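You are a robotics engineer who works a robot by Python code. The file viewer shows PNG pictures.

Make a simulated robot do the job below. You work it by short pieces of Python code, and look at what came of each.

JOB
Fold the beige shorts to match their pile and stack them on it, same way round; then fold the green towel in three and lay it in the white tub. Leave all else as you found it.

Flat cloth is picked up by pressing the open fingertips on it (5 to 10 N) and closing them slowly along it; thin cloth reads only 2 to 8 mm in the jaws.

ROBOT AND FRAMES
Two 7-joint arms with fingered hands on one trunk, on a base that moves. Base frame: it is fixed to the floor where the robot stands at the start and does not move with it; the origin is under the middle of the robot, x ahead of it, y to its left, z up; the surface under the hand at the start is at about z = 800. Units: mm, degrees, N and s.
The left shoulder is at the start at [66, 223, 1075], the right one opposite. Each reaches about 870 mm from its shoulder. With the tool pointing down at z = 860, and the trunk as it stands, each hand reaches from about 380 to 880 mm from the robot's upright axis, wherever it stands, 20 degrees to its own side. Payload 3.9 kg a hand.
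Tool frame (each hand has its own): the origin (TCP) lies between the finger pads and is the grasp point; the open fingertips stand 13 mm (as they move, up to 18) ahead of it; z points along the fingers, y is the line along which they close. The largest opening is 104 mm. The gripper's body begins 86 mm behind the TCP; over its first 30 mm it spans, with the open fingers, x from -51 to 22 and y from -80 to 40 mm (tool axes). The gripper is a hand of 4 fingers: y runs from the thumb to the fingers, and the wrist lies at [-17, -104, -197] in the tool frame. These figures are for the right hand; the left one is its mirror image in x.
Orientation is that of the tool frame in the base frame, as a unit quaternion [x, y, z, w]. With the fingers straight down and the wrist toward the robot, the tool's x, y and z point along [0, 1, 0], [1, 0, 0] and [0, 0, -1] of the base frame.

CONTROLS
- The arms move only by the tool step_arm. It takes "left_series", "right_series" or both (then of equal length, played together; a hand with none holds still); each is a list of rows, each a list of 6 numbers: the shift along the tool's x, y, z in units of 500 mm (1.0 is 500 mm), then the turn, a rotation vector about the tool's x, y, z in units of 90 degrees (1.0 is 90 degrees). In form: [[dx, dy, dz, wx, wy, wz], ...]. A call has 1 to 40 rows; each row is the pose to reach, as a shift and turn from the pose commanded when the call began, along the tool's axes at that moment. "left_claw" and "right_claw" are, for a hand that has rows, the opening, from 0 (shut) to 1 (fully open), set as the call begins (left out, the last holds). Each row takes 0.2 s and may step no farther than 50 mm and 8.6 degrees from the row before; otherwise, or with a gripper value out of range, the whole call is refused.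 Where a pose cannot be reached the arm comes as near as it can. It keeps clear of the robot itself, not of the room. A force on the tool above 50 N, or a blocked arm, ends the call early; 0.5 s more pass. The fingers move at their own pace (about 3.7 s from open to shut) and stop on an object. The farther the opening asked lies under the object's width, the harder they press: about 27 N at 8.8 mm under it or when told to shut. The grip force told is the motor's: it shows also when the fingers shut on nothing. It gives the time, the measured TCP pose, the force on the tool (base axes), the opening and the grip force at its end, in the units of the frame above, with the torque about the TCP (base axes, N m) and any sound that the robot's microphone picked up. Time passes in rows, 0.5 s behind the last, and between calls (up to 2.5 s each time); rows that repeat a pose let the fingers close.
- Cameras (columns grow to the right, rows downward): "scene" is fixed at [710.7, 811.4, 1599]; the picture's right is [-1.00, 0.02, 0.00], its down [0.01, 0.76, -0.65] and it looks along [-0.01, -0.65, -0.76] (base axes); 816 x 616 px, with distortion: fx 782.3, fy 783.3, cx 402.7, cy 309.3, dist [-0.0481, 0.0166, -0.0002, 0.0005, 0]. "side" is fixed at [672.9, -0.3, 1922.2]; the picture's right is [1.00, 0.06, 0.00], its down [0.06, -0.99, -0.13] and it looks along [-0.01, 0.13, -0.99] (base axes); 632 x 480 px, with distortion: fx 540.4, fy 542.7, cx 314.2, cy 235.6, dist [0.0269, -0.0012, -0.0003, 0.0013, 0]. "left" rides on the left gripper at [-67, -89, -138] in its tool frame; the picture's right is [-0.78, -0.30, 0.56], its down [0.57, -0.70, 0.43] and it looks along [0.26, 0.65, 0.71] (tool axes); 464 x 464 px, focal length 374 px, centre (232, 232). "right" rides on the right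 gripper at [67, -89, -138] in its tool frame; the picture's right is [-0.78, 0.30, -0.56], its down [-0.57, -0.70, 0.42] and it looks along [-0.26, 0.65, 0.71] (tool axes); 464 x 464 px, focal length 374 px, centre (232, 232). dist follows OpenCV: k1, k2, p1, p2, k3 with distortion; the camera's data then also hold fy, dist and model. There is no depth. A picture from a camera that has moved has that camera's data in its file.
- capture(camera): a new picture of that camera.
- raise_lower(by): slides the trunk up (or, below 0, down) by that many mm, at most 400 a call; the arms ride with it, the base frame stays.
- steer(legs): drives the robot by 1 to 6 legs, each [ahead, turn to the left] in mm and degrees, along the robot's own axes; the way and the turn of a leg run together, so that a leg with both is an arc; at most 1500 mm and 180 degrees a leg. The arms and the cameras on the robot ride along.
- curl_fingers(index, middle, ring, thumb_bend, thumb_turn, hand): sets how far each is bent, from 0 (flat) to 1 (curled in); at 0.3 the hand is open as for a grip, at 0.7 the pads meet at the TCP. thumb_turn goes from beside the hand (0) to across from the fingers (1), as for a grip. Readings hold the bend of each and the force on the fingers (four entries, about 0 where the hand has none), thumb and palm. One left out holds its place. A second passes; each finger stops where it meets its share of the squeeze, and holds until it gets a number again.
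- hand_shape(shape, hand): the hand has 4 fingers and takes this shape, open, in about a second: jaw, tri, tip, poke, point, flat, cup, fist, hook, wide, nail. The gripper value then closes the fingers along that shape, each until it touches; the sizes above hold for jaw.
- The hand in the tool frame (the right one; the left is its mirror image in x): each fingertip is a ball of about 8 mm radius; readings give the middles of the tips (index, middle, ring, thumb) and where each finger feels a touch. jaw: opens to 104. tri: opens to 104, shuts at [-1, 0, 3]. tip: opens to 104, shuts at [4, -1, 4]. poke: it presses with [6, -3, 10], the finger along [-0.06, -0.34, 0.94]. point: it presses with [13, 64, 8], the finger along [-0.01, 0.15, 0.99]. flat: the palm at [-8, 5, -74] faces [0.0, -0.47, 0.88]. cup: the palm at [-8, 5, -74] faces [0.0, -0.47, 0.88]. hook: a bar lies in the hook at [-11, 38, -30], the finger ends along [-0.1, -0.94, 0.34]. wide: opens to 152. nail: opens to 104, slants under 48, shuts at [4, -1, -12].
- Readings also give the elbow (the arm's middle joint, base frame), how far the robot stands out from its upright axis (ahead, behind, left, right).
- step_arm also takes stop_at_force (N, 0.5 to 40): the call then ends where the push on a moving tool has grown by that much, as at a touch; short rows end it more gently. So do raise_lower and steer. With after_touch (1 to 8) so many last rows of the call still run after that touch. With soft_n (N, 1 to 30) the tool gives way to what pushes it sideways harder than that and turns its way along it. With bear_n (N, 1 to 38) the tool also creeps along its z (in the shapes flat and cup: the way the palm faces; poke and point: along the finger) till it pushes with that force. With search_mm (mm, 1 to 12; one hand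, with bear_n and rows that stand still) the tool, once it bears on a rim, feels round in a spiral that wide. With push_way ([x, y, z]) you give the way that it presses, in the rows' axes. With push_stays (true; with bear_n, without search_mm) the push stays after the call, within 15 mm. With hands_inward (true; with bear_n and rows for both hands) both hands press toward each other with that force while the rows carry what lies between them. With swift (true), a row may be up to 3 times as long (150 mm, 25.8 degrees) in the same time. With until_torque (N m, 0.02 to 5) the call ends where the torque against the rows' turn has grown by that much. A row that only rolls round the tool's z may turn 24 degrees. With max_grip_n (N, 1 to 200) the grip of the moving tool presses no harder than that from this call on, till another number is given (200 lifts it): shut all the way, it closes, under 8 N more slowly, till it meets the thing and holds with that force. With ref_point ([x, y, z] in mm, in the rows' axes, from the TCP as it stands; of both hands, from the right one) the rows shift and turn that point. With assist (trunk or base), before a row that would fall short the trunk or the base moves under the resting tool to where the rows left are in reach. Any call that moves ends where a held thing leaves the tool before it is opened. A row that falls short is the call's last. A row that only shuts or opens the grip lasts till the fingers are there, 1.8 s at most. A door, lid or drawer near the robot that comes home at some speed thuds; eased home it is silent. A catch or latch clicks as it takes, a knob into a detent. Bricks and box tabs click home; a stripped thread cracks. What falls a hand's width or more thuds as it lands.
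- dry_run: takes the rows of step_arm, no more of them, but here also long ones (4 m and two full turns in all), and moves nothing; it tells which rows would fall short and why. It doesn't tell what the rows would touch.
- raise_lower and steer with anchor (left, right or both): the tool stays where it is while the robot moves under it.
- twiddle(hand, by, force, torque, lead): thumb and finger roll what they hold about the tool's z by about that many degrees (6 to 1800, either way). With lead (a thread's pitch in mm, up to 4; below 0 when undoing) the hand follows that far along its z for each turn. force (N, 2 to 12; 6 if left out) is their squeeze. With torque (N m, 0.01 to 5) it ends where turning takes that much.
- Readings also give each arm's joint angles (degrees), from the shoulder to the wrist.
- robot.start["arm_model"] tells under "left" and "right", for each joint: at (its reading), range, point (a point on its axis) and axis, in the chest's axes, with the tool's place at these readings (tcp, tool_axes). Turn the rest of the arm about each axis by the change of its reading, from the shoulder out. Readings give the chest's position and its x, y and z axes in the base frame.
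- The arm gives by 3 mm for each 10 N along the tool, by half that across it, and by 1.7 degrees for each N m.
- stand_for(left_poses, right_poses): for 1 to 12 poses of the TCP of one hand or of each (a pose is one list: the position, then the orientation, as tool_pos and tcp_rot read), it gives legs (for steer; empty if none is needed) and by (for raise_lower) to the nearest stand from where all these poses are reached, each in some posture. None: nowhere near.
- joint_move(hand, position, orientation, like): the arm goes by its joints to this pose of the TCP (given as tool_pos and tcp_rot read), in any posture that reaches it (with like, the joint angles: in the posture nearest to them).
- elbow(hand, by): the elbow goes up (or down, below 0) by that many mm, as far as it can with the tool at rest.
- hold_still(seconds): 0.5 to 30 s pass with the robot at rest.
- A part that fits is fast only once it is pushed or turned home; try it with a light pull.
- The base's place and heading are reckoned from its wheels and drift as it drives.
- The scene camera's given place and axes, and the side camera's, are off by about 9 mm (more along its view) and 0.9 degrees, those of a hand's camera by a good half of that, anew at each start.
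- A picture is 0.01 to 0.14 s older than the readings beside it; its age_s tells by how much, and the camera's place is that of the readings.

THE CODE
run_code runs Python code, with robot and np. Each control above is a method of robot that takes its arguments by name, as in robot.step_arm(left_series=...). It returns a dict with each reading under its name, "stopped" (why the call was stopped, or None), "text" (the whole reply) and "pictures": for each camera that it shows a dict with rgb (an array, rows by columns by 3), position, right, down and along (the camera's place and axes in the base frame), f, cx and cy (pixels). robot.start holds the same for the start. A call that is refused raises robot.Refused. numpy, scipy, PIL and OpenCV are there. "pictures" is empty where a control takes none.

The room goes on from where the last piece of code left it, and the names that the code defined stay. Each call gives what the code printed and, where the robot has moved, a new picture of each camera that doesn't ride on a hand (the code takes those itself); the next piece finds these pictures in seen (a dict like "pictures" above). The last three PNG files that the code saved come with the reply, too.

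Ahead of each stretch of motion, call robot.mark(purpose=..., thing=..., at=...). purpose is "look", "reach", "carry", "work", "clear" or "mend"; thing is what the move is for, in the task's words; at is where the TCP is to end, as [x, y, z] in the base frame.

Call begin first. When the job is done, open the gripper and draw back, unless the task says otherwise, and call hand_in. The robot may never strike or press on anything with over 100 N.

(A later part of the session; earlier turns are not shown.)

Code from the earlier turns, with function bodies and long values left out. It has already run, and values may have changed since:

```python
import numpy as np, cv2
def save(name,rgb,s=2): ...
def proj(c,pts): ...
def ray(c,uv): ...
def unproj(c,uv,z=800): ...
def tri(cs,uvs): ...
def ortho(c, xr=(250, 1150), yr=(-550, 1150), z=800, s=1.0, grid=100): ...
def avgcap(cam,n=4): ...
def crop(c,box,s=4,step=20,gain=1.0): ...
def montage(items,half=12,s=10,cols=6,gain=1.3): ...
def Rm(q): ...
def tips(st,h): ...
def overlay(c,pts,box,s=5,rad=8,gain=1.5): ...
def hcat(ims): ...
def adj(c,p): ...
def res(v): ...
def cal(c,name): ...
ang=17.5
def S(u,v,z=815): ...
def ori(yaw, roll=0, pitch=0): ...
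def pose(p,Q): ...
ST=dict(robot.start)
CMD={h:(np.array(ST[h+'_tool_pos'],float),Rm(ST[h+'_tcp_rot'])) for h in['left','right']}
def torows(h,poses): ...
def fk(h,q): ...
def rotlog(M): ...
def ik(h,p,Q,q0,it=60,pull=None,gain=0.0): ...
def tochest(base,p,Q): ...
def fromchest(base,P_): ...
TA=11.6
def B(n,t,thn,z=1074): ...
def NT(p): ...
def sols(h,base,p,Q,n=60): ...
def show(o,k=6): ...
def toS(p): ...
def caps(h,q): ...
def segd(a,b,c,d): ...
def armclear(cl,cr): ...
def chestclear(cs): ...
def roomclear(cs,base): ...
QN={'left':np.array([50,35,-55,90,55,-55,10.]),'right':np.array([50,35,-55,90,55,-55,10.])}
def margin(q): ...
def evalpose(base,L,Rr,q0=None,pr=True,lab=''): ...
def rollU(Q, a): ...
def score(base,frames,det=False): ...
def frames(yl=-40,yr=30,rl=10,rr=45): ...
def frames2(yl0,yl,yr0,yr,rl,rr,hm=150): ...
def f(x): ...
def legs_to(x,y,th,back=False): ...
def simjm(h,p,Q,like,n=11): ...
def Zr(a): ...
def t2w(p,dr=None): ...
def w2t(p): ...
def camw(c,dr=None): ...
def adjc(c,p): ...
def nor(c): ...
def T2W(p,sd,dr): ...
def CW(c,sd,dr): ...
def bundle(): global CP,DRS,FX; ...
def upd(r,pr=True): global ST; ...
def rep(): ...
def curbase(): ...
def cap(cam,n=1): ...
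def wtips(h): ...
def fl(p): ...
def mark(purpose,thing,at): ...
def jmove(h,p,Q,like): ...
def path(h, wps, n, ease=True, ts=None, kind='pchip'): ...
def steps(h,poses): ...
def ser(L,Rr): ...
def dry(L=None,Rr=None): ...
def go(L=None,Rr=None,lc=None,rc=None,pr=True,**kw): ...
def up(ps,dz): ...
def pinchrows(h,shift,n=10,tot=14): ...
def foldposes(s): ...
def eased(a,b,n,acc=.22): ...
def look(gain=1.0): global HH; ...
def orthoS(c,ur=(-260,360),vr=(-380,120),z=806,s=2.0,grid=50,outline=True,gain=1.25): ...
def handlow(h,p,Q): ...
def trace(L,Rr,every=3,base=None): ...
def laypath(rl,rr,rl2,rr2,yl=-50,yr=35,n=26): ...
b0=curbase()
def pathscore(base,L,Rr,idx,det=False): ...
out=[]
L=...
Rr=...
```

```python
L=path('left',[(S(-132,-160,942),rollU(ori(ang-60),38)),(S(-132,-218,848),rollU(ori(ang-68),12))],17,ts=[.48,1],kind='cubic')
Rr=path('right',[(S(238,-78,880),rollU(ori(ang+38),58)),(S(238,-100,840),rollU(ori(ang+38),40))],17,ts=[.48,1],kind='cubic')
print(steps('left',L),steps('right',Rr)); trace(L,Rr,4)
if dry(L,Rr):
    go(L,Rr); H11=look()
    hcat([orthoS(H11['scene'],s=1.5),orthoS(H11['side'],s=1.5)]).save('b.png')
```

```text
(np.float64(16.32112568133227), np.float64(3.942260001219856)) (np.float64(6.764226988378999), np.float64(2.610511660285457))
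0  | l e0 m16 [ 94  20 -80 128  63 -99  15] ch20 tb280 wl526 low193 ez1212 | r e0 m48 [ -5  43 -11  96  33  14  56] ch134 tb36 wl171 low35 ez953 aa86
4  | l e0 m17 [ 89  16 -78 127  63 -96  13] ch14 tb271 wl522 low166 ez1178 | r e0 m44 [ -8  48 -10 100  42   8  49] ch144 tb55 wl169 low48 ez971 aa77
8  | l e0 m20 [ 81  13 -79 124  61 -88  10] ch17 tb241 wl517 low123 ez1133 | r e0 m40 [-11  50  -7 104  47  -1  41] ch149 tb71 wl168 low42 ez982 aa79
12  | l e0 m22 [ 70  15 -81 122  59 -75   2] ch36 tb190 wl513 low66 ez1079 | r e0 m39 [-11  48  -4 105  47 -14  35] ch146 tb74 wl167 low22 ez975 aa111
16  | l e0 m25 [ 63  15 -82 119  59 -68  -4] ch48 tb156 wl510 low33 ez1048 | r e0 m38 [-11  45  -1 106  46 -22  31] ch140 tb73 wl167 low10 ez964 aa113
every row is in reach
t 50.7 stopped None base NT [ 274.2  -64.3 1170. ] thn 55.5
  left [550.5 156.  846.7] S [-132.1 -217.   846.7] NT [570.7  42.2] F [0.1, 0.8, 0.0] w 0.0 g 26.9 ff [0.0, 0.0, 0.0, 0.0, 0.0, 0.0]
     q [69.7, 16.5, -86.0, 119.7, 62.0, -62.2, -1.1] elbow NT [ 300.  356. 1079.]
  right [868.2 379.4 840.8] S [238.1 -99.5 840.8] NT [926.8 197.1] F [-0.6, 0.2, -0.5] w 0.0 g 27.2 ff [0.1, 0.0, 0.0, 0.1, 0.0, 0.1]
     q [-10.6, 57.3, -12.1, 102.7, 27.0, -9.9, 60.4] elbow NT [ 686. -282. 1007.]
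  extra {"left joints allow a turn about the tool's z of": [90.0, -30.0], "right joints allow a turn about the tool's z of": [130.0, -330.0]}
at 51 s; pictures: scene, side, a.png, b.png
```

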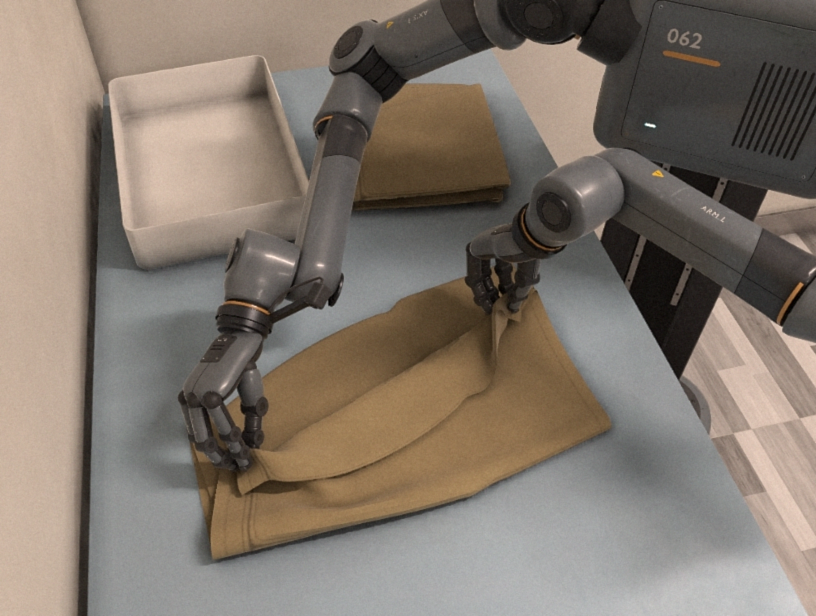

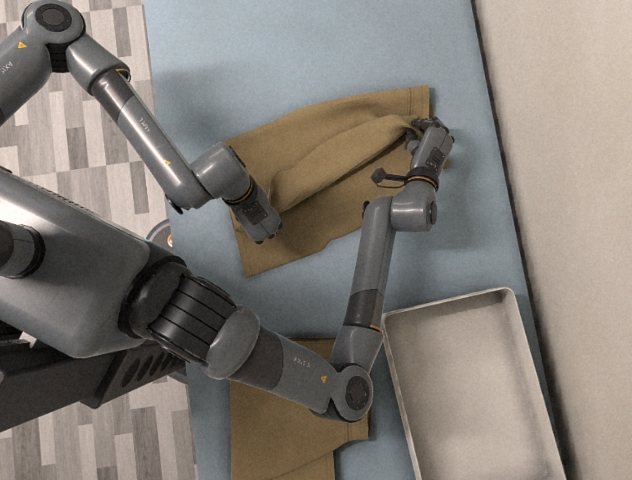

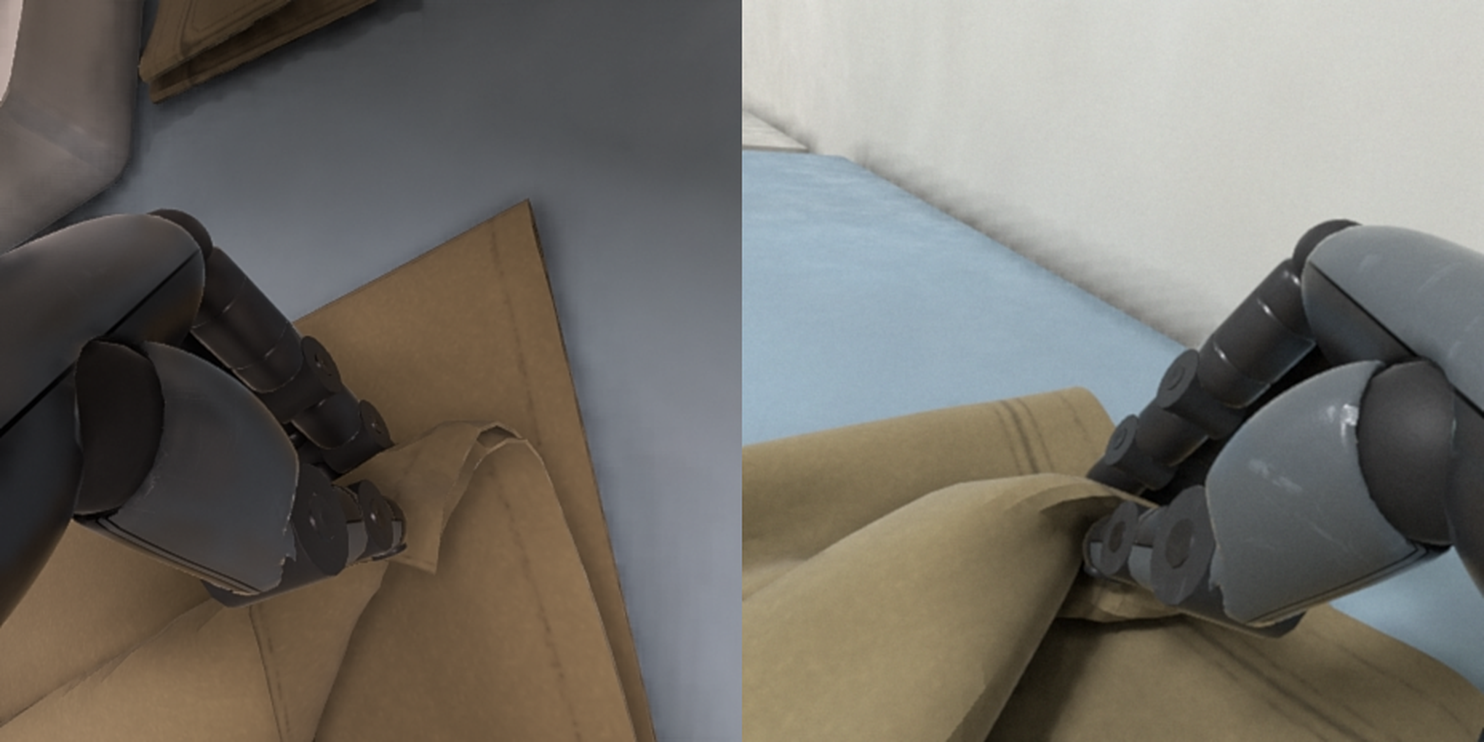

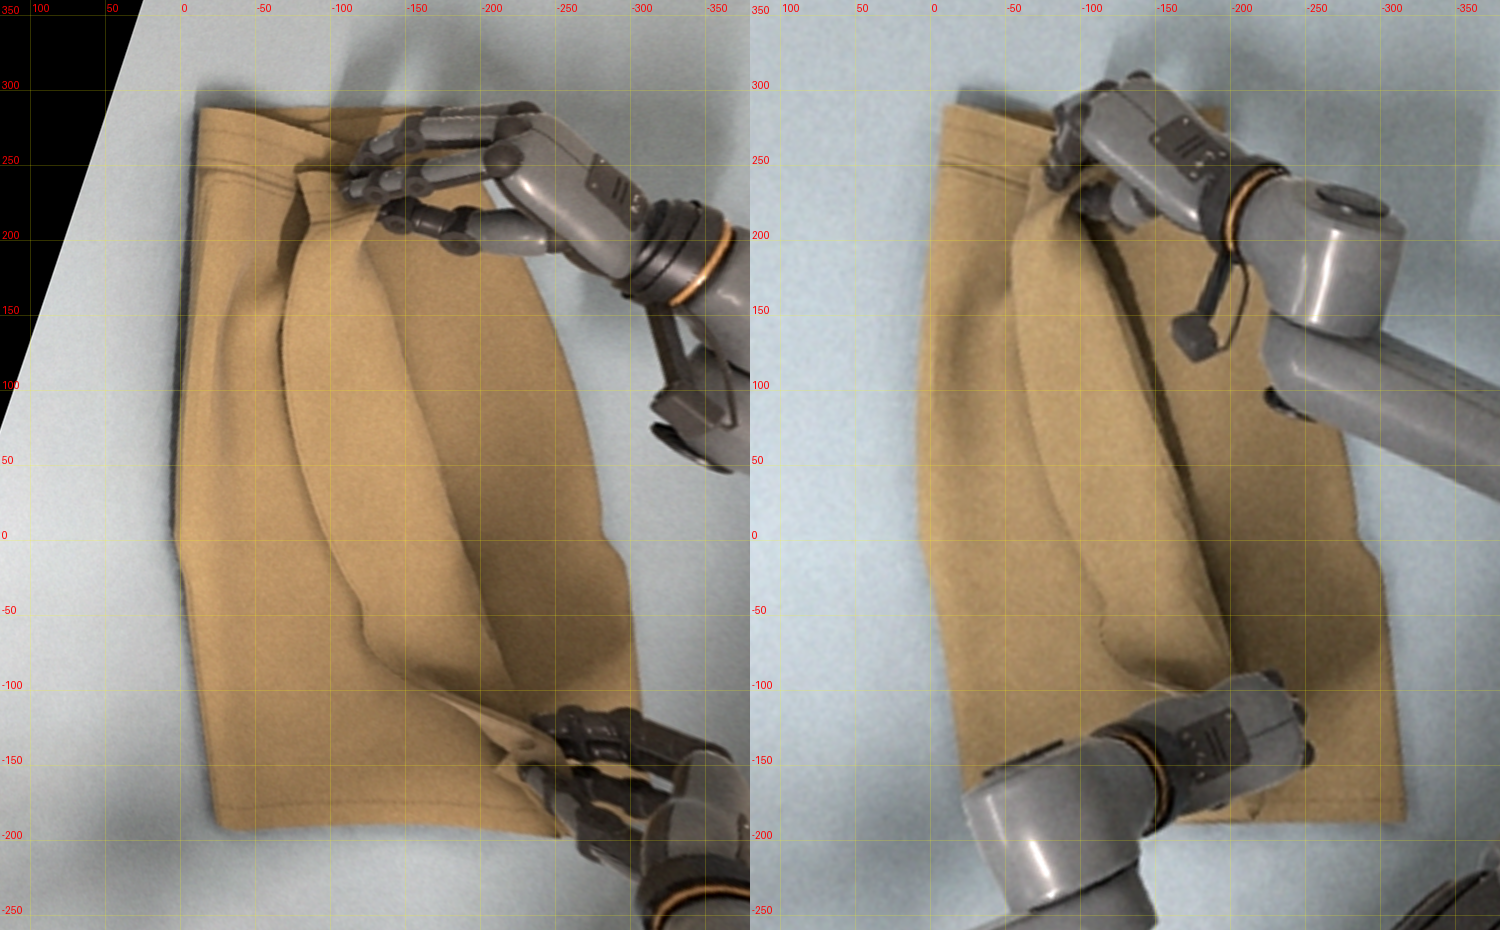

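```python
L=path('left',[(S(-135,-234,832),rollU(ori(ang-68),10))],5); Rr=path('right',[(S(247,-99,838),rollU(ori(ang+38),38))],5)
go(L,Rr,pr=False)
mark('clear','beige shorts',S(245,-125,895))
pL,QL=CMD['left']; pR,QR=CMD['right']
L=[(pL,QL)]*4+path('left',[(S(-135,-244,850),QL),(S(-128,-252,895),rollU(ori(ang-68),5))],9)
Rr=[(pR+[0,0,1.5*i],QR) for i in range(1,5)]; sv=CMD['right']; CMD['right']=Rr[-1]
Rr+=path('right',[(S(247,-114,860),QR),(S(240,-132,895),rollU(ori(ang+38),25))],9); CMD['right']=sv
go(L,Rr,lc=.42,rc=.42); H12=look()
hcat([orthoS(H12['scene'],s=1.5),orthoS(H12['side'],s=1.5)]).save('b.png')
```

```text
t 55.3 stopped None base NT [ 274.2  -64.3 1170. ] thn 55.5
  left [565.5 123.9 895. ] S [-127.5 -252.2  895. ] NT [578.9   7.7] F [-0.1, 0.3, 0.0] w 43.5 g 0.0 ff [0.1, 0.0, 0.0, 0.0, 0.1, 0.0]
     q [69.9, 14.5, -79.3, 120.9, 67.6, -62.4, -0.1] elbow NT [ 309.  350. 1081.]
  right [880.8 348.8 894.7] S [ 240.9 -132.5  894.7] NT [933.  164.6] F [0.0, 0.6, -0.7] w 44.2 g 0.2 ff [0.1, 0.1, 0.1, 0.1, 0.1, 0.0]
     q [-14.3, 79.2, -8.4, 113.7, 36.7, -24.0, 65.7] elbow NT [ 725. -303. 1109.]
  extra {"left joints allow a turn about the tool's z of": [90.0, -30.0], "right joints allow a turn about the tool's z of": [140.0, -20.0]}
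at 55 s; pictures: scene, side, a.png, b.png
```

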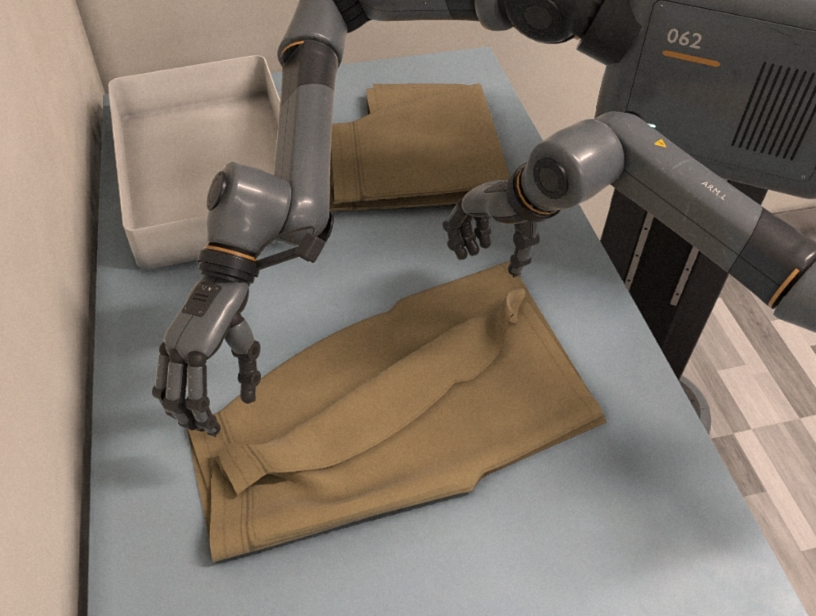

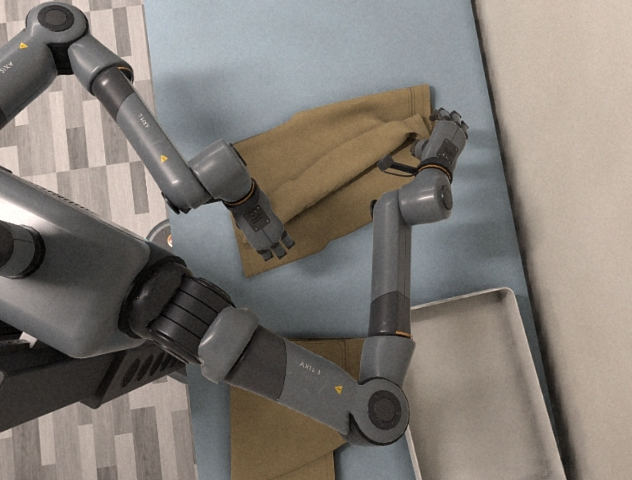

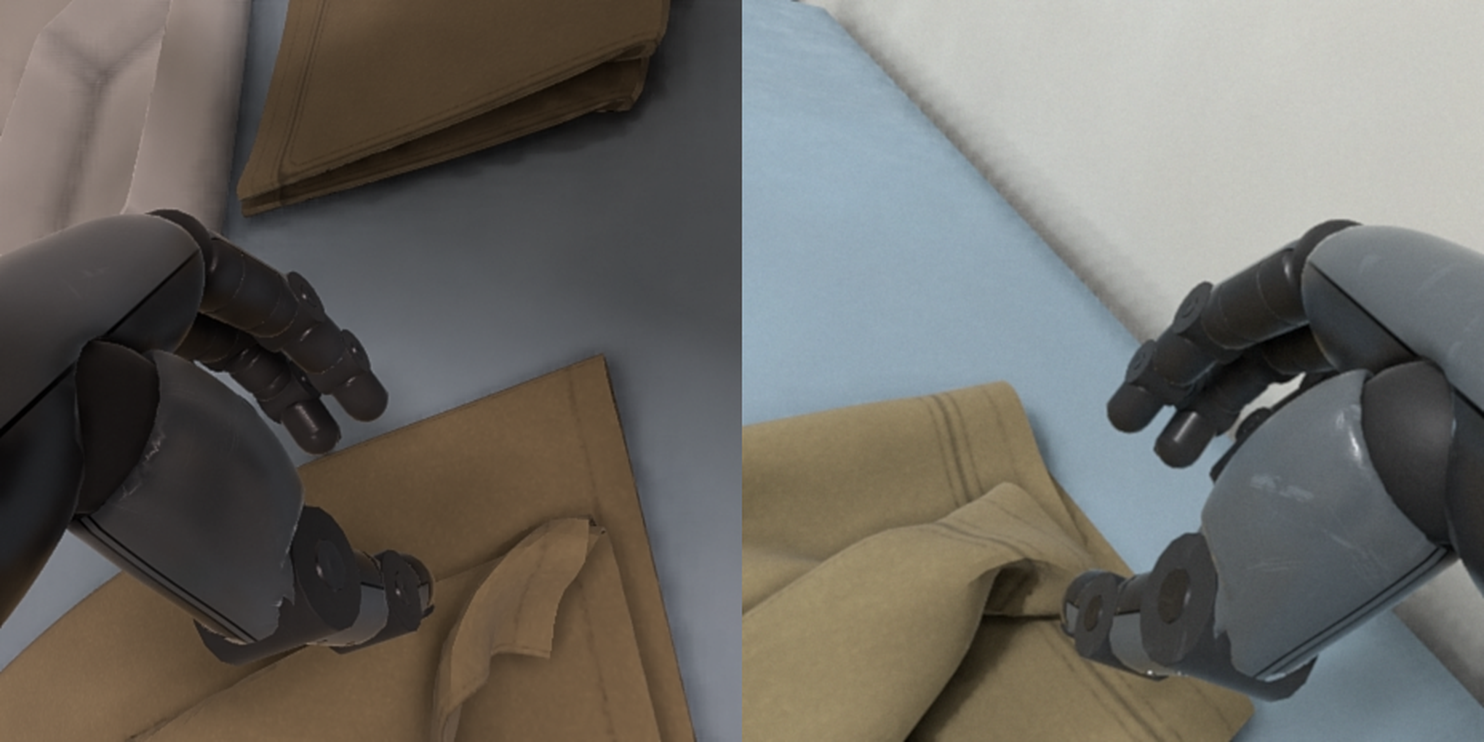

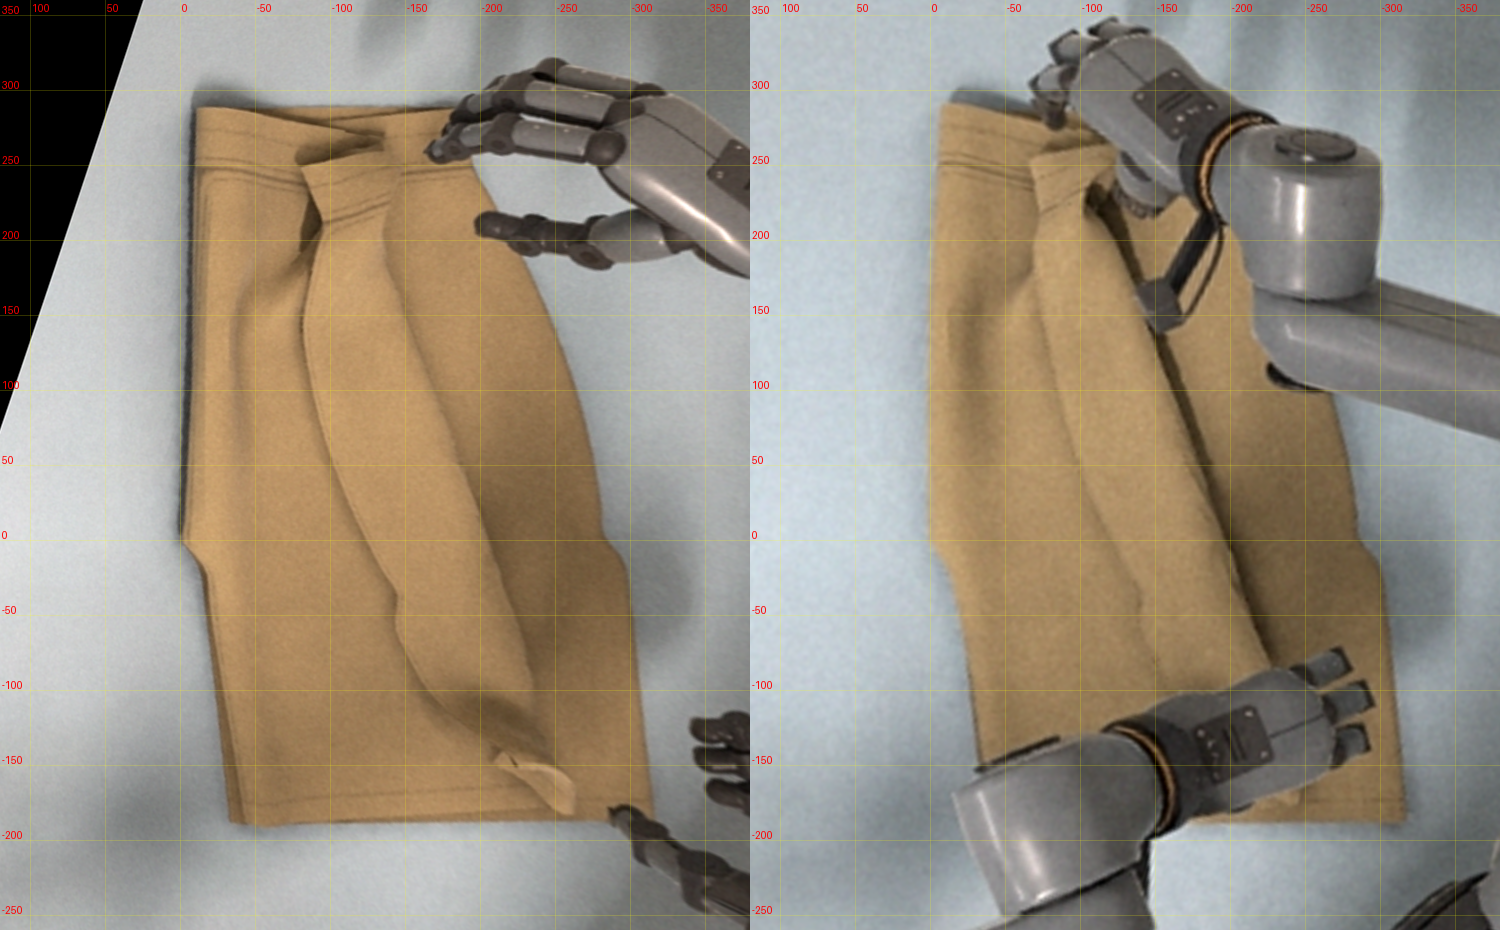

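```python
H12={c:cap(c,4) for c in['left','right','scene','side']}
crop(H12['scene'],(180,380,400,570),6.5,gain=1.35).save('a.png')
crop(H12['scene'],(380,250,620,440),6,gain=1.35).save('b.png')
hcat([crop(H12['left'],(200,250,464,464),2.8,gain=1.7),crop(H12['right'],(0,220,264,464),2.8,gain=1.3)]).save('c.png')
```

```text
at 55 s; pictures: a.png, b.png, c.png
```

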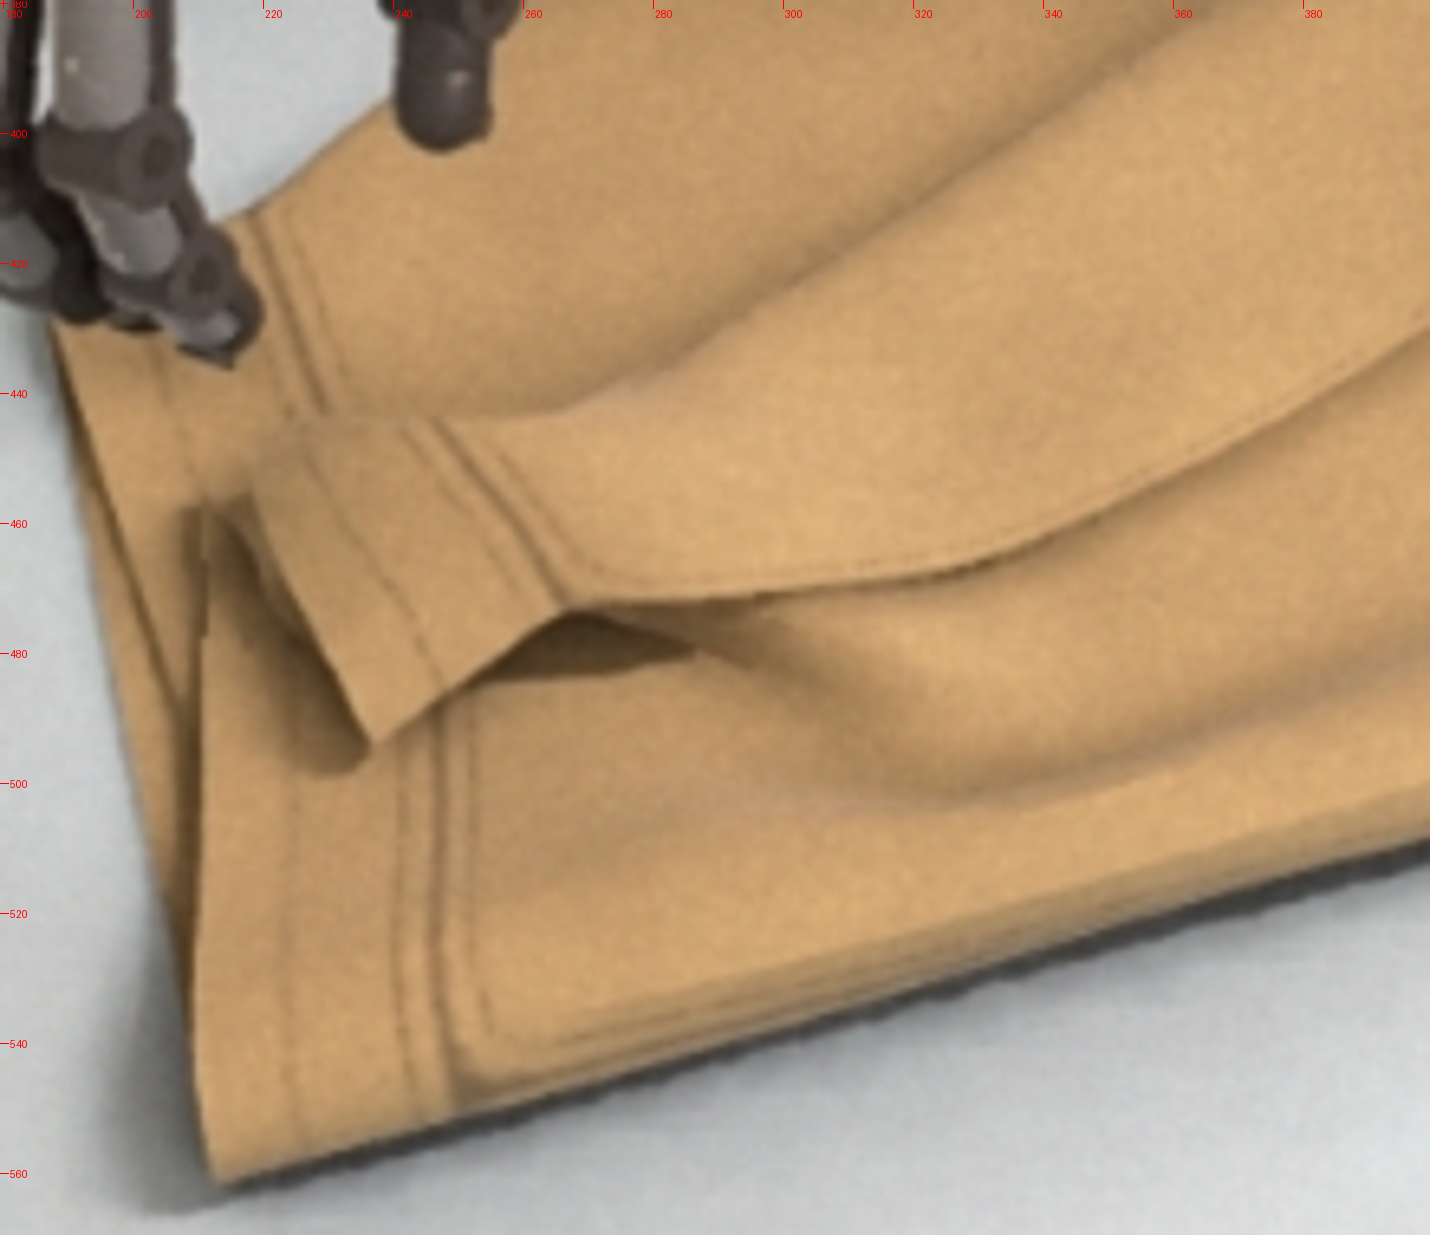

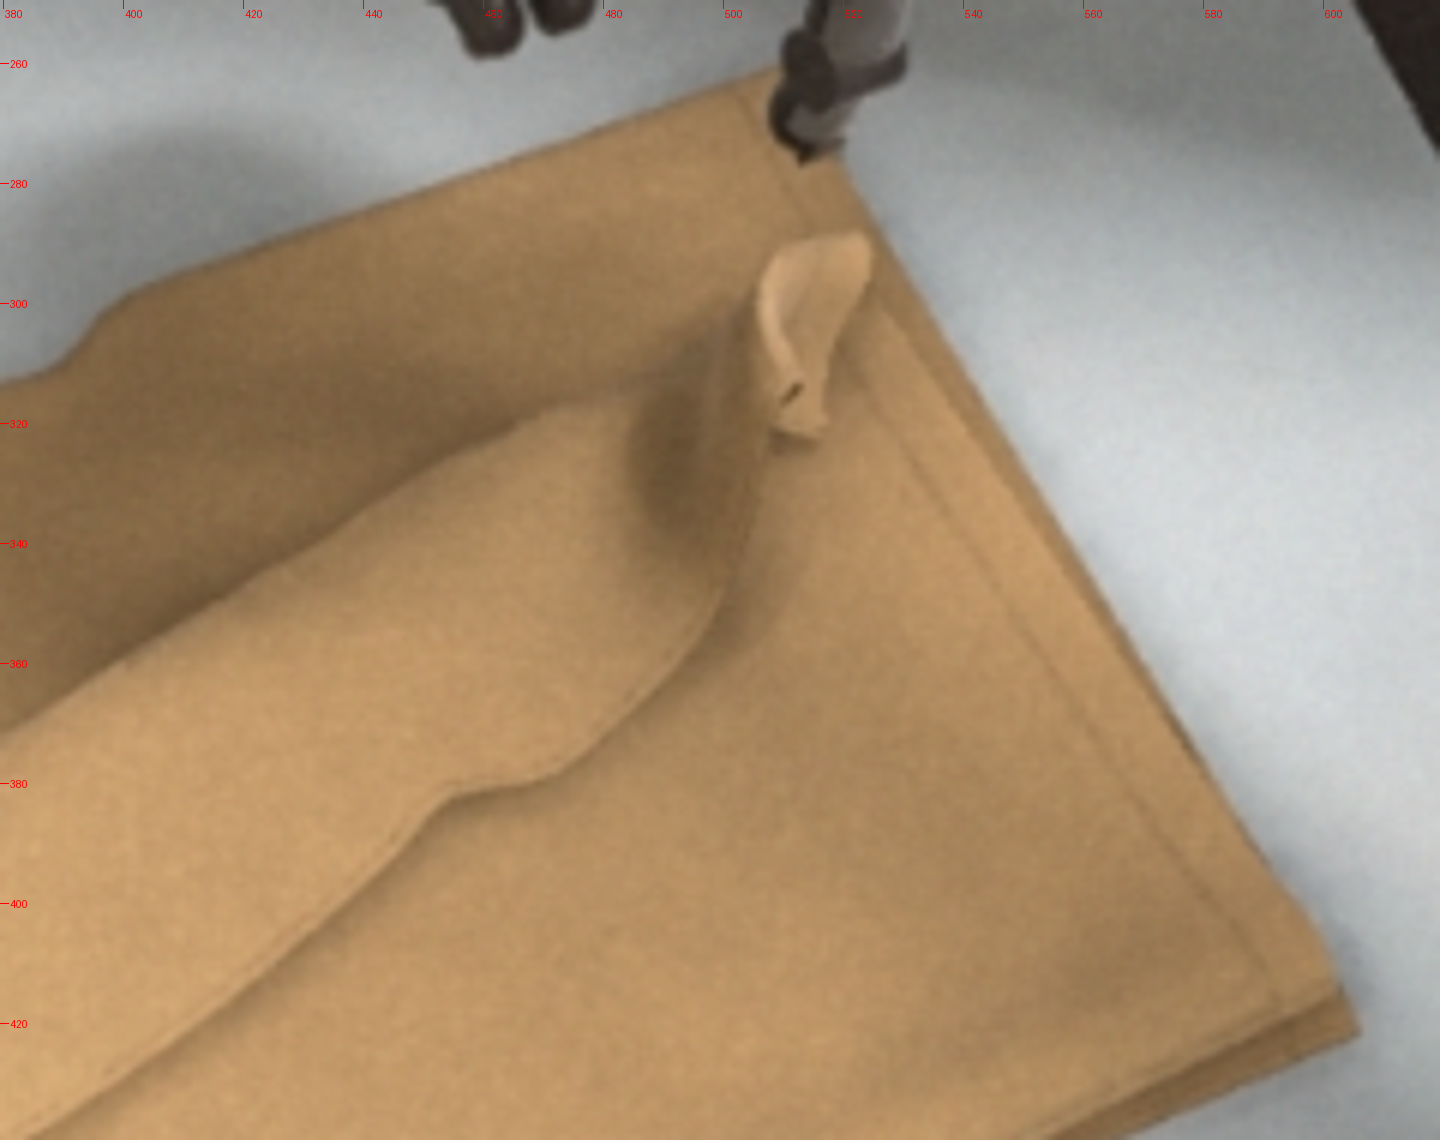

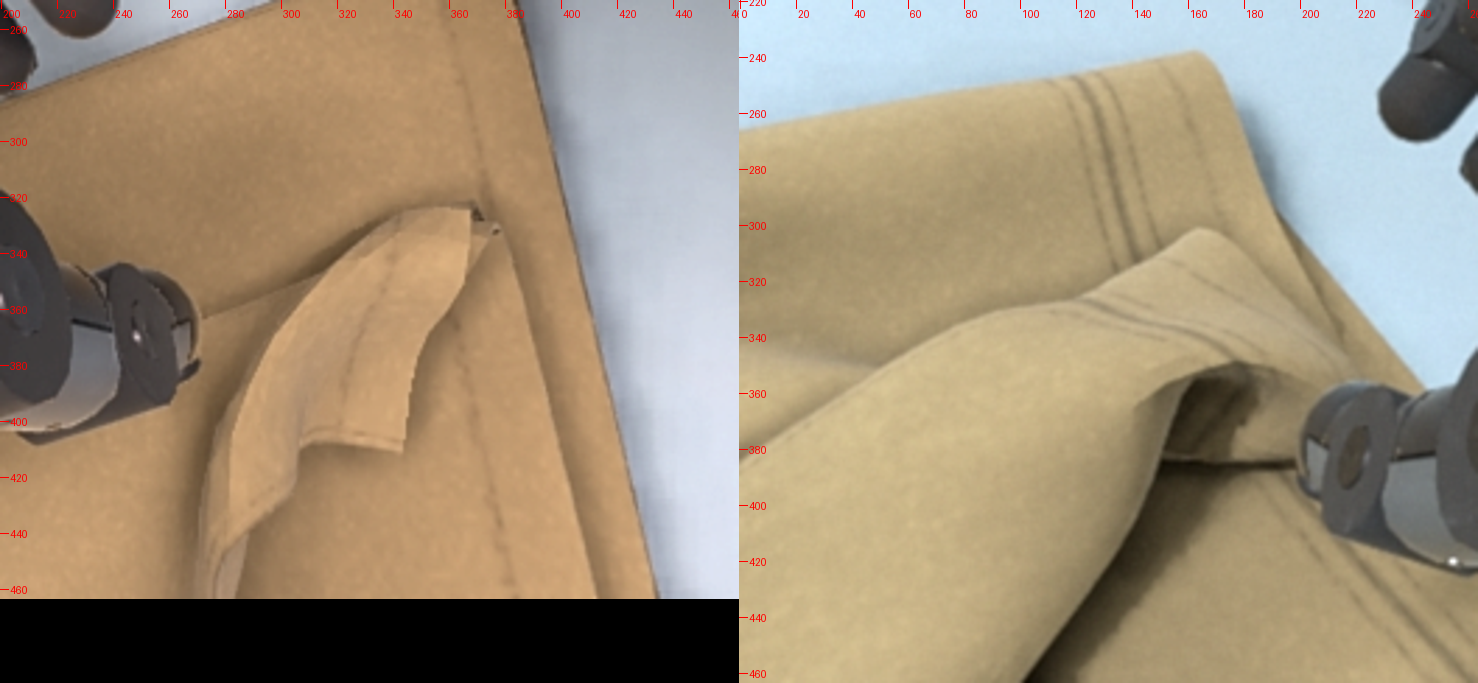

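```python
sd=np.array([.28,-.96])
QLb=ori(ang-74,0,4); QRb=ori(ang+58,0,0)
pL0=np.array([-66,-88.]); pR0=np.array([178,-42.])
L=path('left',[(S(-95,-165,890),ori(ang-72,0,2)),(S(*pL0,862),QLb),(S(*pL0,832),QLb)],14,kind='pchip')
Rr=path('right',[(S(205,-85,895),rollU(ori(ang+48),10)),(S(*pR0,865),QRb),(S(*pR0,836),QRb)],14,kind='pchip')
Ls=[(S(*(pL0+sd*d),818),QLb) for d in np.linspace(0,180,10)]; Rs=[(S(*(pR0+sd*d),820),QRb) for d in np.linspace(0,180,10)]
print(steps('left',L),steps('right',Rr)); trace(L+Ls,Rr+Rs,4)
if dry(L+Ls,Rr+Rs):
    mark('mend','beige shorts',S(*pR0,820))
    go(L,Rr,rc=.12,pr=False)
    L=[(S(*pL0,826),QLb)]*2; Rr=[(S(*pR0,830),QRb)]*2
    go(L+[L[-1]]*8,Rr+[Rr[-1]]*8,bear_n=2)
    for h in['left','right']: print(toS(wtips(h)))
    H13=look(); crop(H13['scene'],(160,250,640,600),3,gain=1.3).save('b.png')
```

```text
(np.float64(24.35712132669187), np.float64(1.024914734494028)) (np.float64(15.876276017856927), np.float64(3.657436261122722))
0  | l e0 m23 [ 69  15 -79 121  68 -63  -1] ch49 tb198 wl503 low78 ez1077 | r e0 m30 [-14  77  -7 114  38 -26  62] ch183 tb160 wl165 low70 ez1101 aa116
4  | l e0 m28 [ 66  20 -73 116  78 -64 -17] ch83 tb193 wl484 low75 ez1070 | r e0 m27 [ -2  75 -14 117  43 -41  50] ch181 tb175 wl188 low75 ez1088 aa113
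8  | l e0 m38 [ 63  22 -67 106  86 -69 -35] ch87 tb181 wl459 low62 ez1066 | r e0 m29 [ 14  70 -25 115  45 -54  41] ch173 tb177 wl215 low65 ez1071 aa82
12  | l e0 m43 [ 59  20 -68  99  84 -70 -42] ch81 tb138 wl450 low19 ez1044 | r e0 m35 [ 18  65 -32 109  43 -54  35] ch165 tb138 wl221 low22 ez1051 aa73
16  | l e0 m37 [ 58  14 -70  95  79 -69 -40] ch68 tb120 wl435 low1 ez1030 | r e0 m34 [ 11  69 -30 110  45 -49  33] ch172 tb118 wl206 low2 ez1060 aa72
20  | l e0 m25 [ 60   2 -72  89  75 -67 -34] ch47 tb120 wl405 low1 ez1027 | r e0 m31 [ -3  80 -20 113  54 -39  28] ch184 tb118 wl175 low2 ez1107 aa72
23  | l e0 m16 [ 62  -7 -74  82  73 -65 -31] ch30 tb120 wl382 low1 ez1030 | r e0 m32 [-16  88 -12 112  63 -30  21] ch187 tb118 wl153 low2 ez1149 aa72
every row is in reach
t 60.9 stopped None base NT [ 274.   -64.2 1170. ] thn 55.5
  left [574.3 299.3 819. ] S [-66.3 -87.5 819. ] NT [622.8 177.7] F [0.2, 0.8, 0.8] w 43.5 g 0.0 ff [0.0, 0.0, 0.1, 0.0, 0.0, 0.0]
     q [64.9, 21.7, -74.6, 97.6, 88.5, -62.7, -42.5] elbow NT [ 270.  369. 1069.]
  right [794.  416.6 821.8] S [178.4 -41.7 821.8] NT [861.5 248.5] F [0.4, -0.1, 0.2] w 12.2 g 0.0 ff [0.0, 0.0, 0.0, 0.0, 0.0, 0.0]
     q [22.8, 69.7, -42.0, 108.2, 43.1, -47.3, 40.9] elbow NT [ 767. -194. 1075.]
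  extra {'left_mean force': [0.1, 0.46, 0.33], 'right_mean force': [0.29, 0.07, -0.01], "left joints allow a turn about the tool's z of": [70.0, -140.0], "right joints allow a turn about the tool's z of": [100.0, -190.0]}
[[ -67.2 -117.7  813. ]
 [ -47.3 -111.7  812.5]
 [ -27.1 -106.8  816.6]
 [ -75.   -57.6  818.5]]
[[179.2 -25.2 818. ]
 [195.7 -35.8 817.8]
 [212.9 -44.9 821.5]
 [171.4 -53.9 819.5]]
at 61 s; pictures: scene, side, a.png, b.png
```

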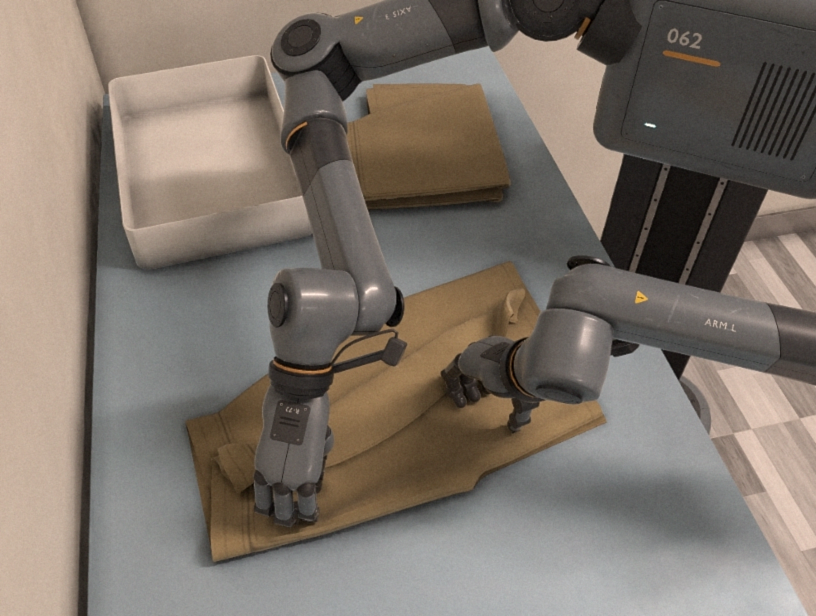

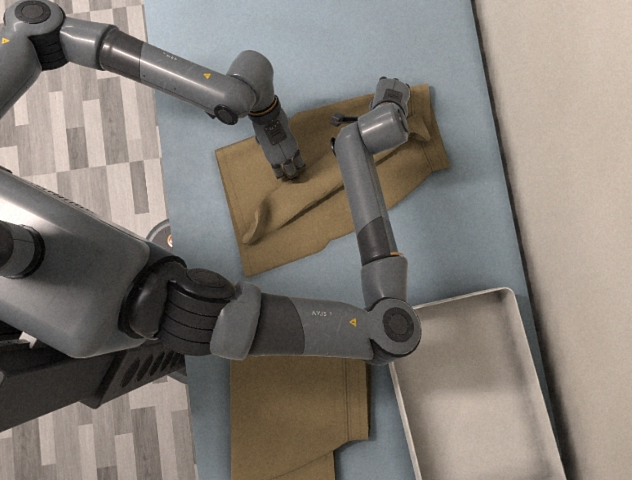

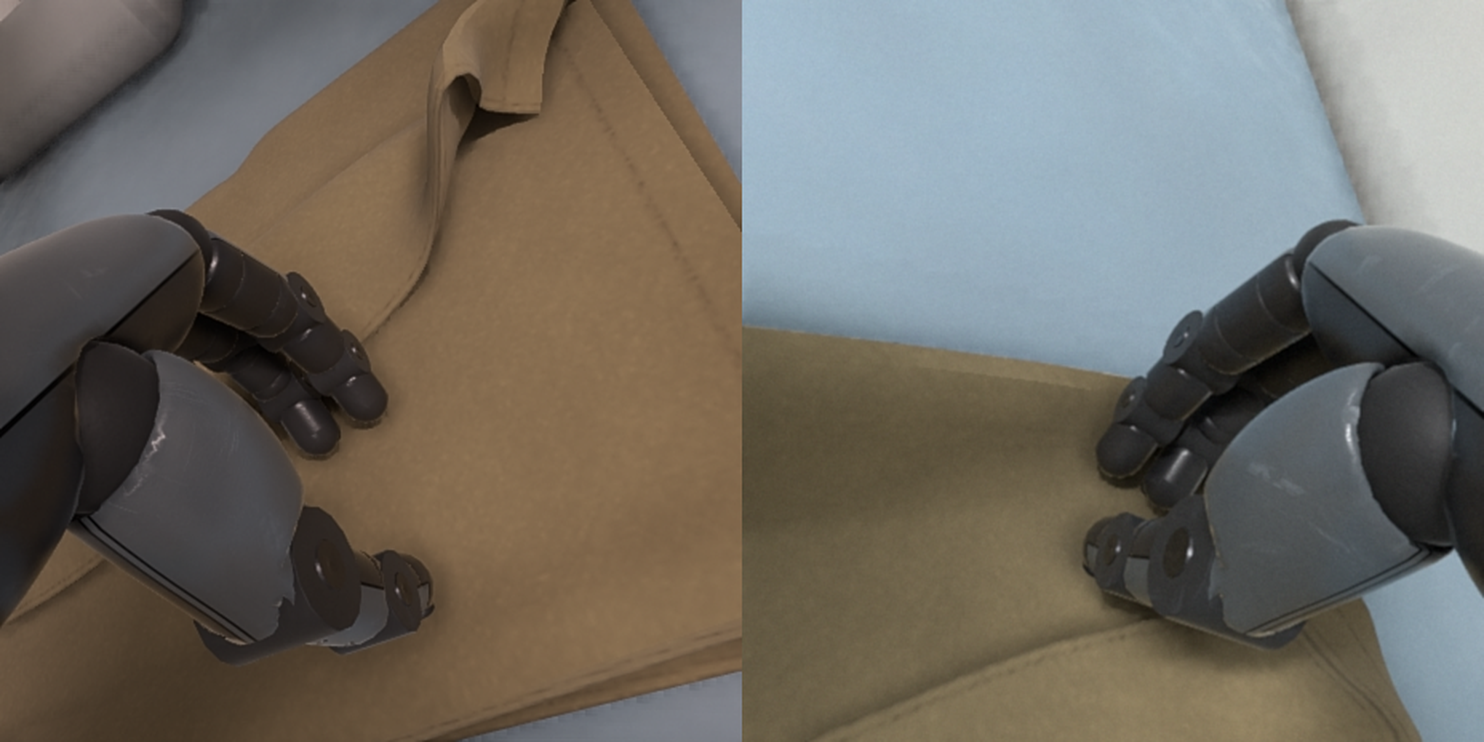

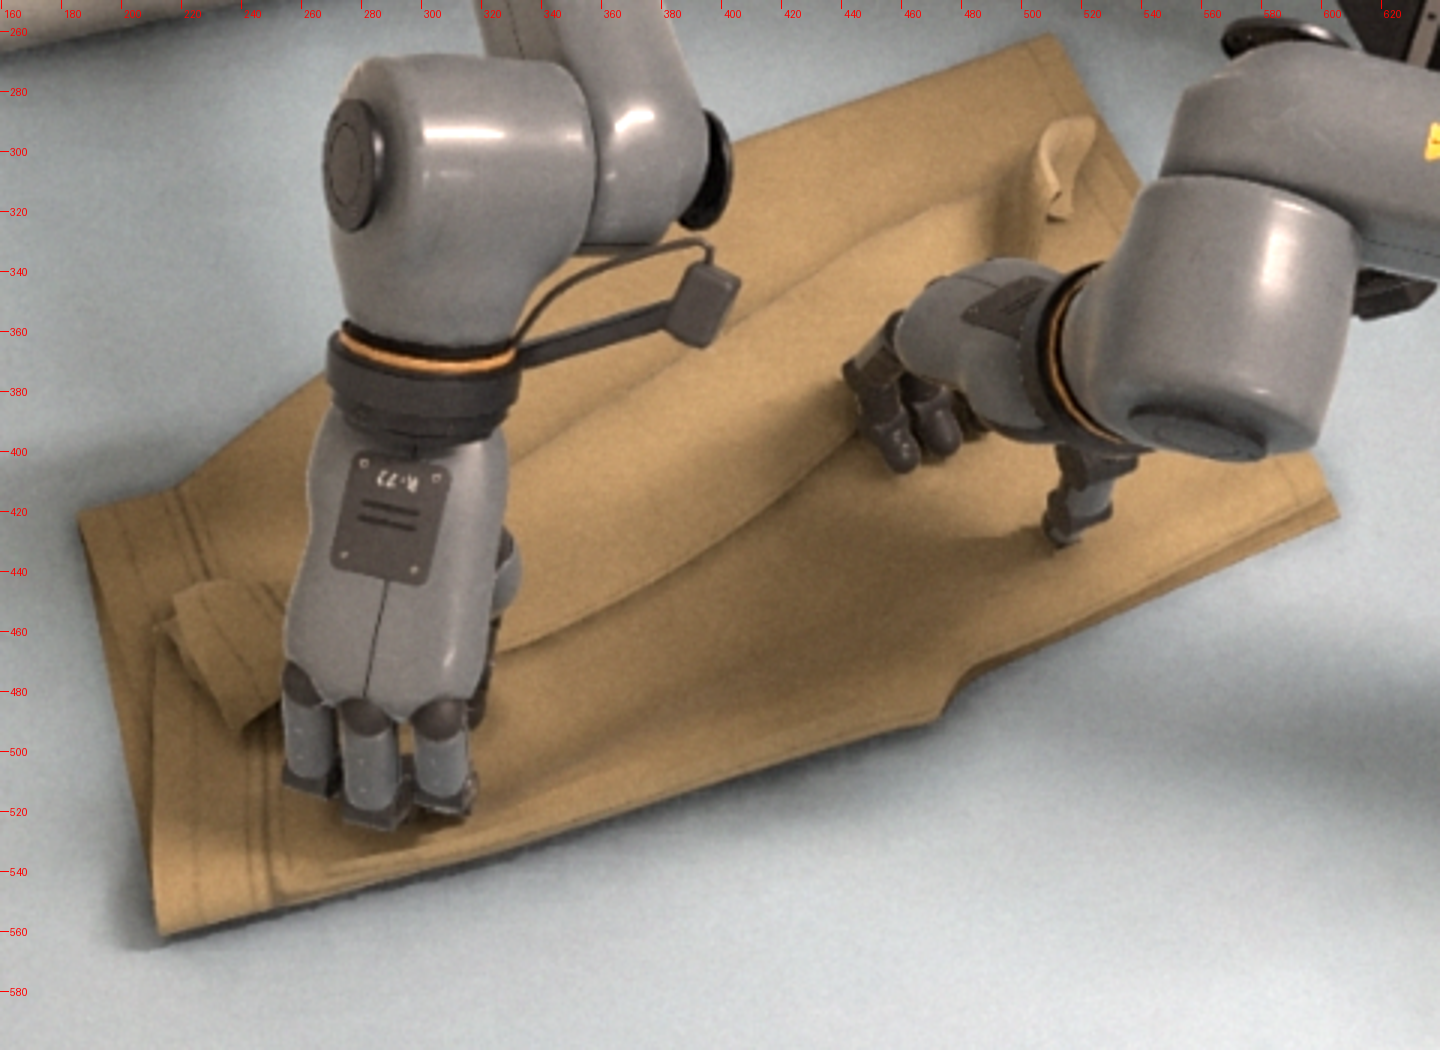

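```python
L=path('left',[(S(*(pL0+sd*110),820),QLb)],12); Rr=path('right',[(S(*(pR0+sd*105),821.8),QRb)],12)
go(L,Rr)
H14=look(); crop(H14['scene'],(160,220,640,580),3,gain=1.3).save('b.png')
hcat([orthoS(H14['scene'],s=1.5),orthoS(H14['side'],s=1.5)]).save('c.png')
```

```text
t 63.7 stopped None base NT [ 274.   -64.1 1170. ] thn 55.5
  left [635.4 207.6 820. ] S [ -35.6 -193.4  820. ] NT [664.2  75.6] F [-0.2, 0.5, 0.9] w 43.2 g 0.1 ff [0.0, 0.0, 0.0, 0.0, 0.0, 0.0]
     q [67.6, 6.3, -77.6, 90.7, 82.7, -60.3, -32.5] elbow NT [ 331.  319. 1062.]
  right [852.3 328.9 822.4] S [ 207.6 -142.9  822.4] NT [901.  150.8] F [-0.2, 0.7, 0.1] w 13.3 g 0.0 ff [0.0, 0.0, 0.0, 0.0, 0.0, 0.0]
     q [8.0, 87.0, -35.3, 113.1, 52.2, -33.2, 37.2] elbow NT [ 758. -260. 1142.]
  extra {"left joints allow a turn about the tool's z of": [50.0, -120.0], "right joints allow a turn about the tool's z of": [140.0, -10.0]}
at 64 s; pictures: scene, side, a.png, b.png, c.png
```

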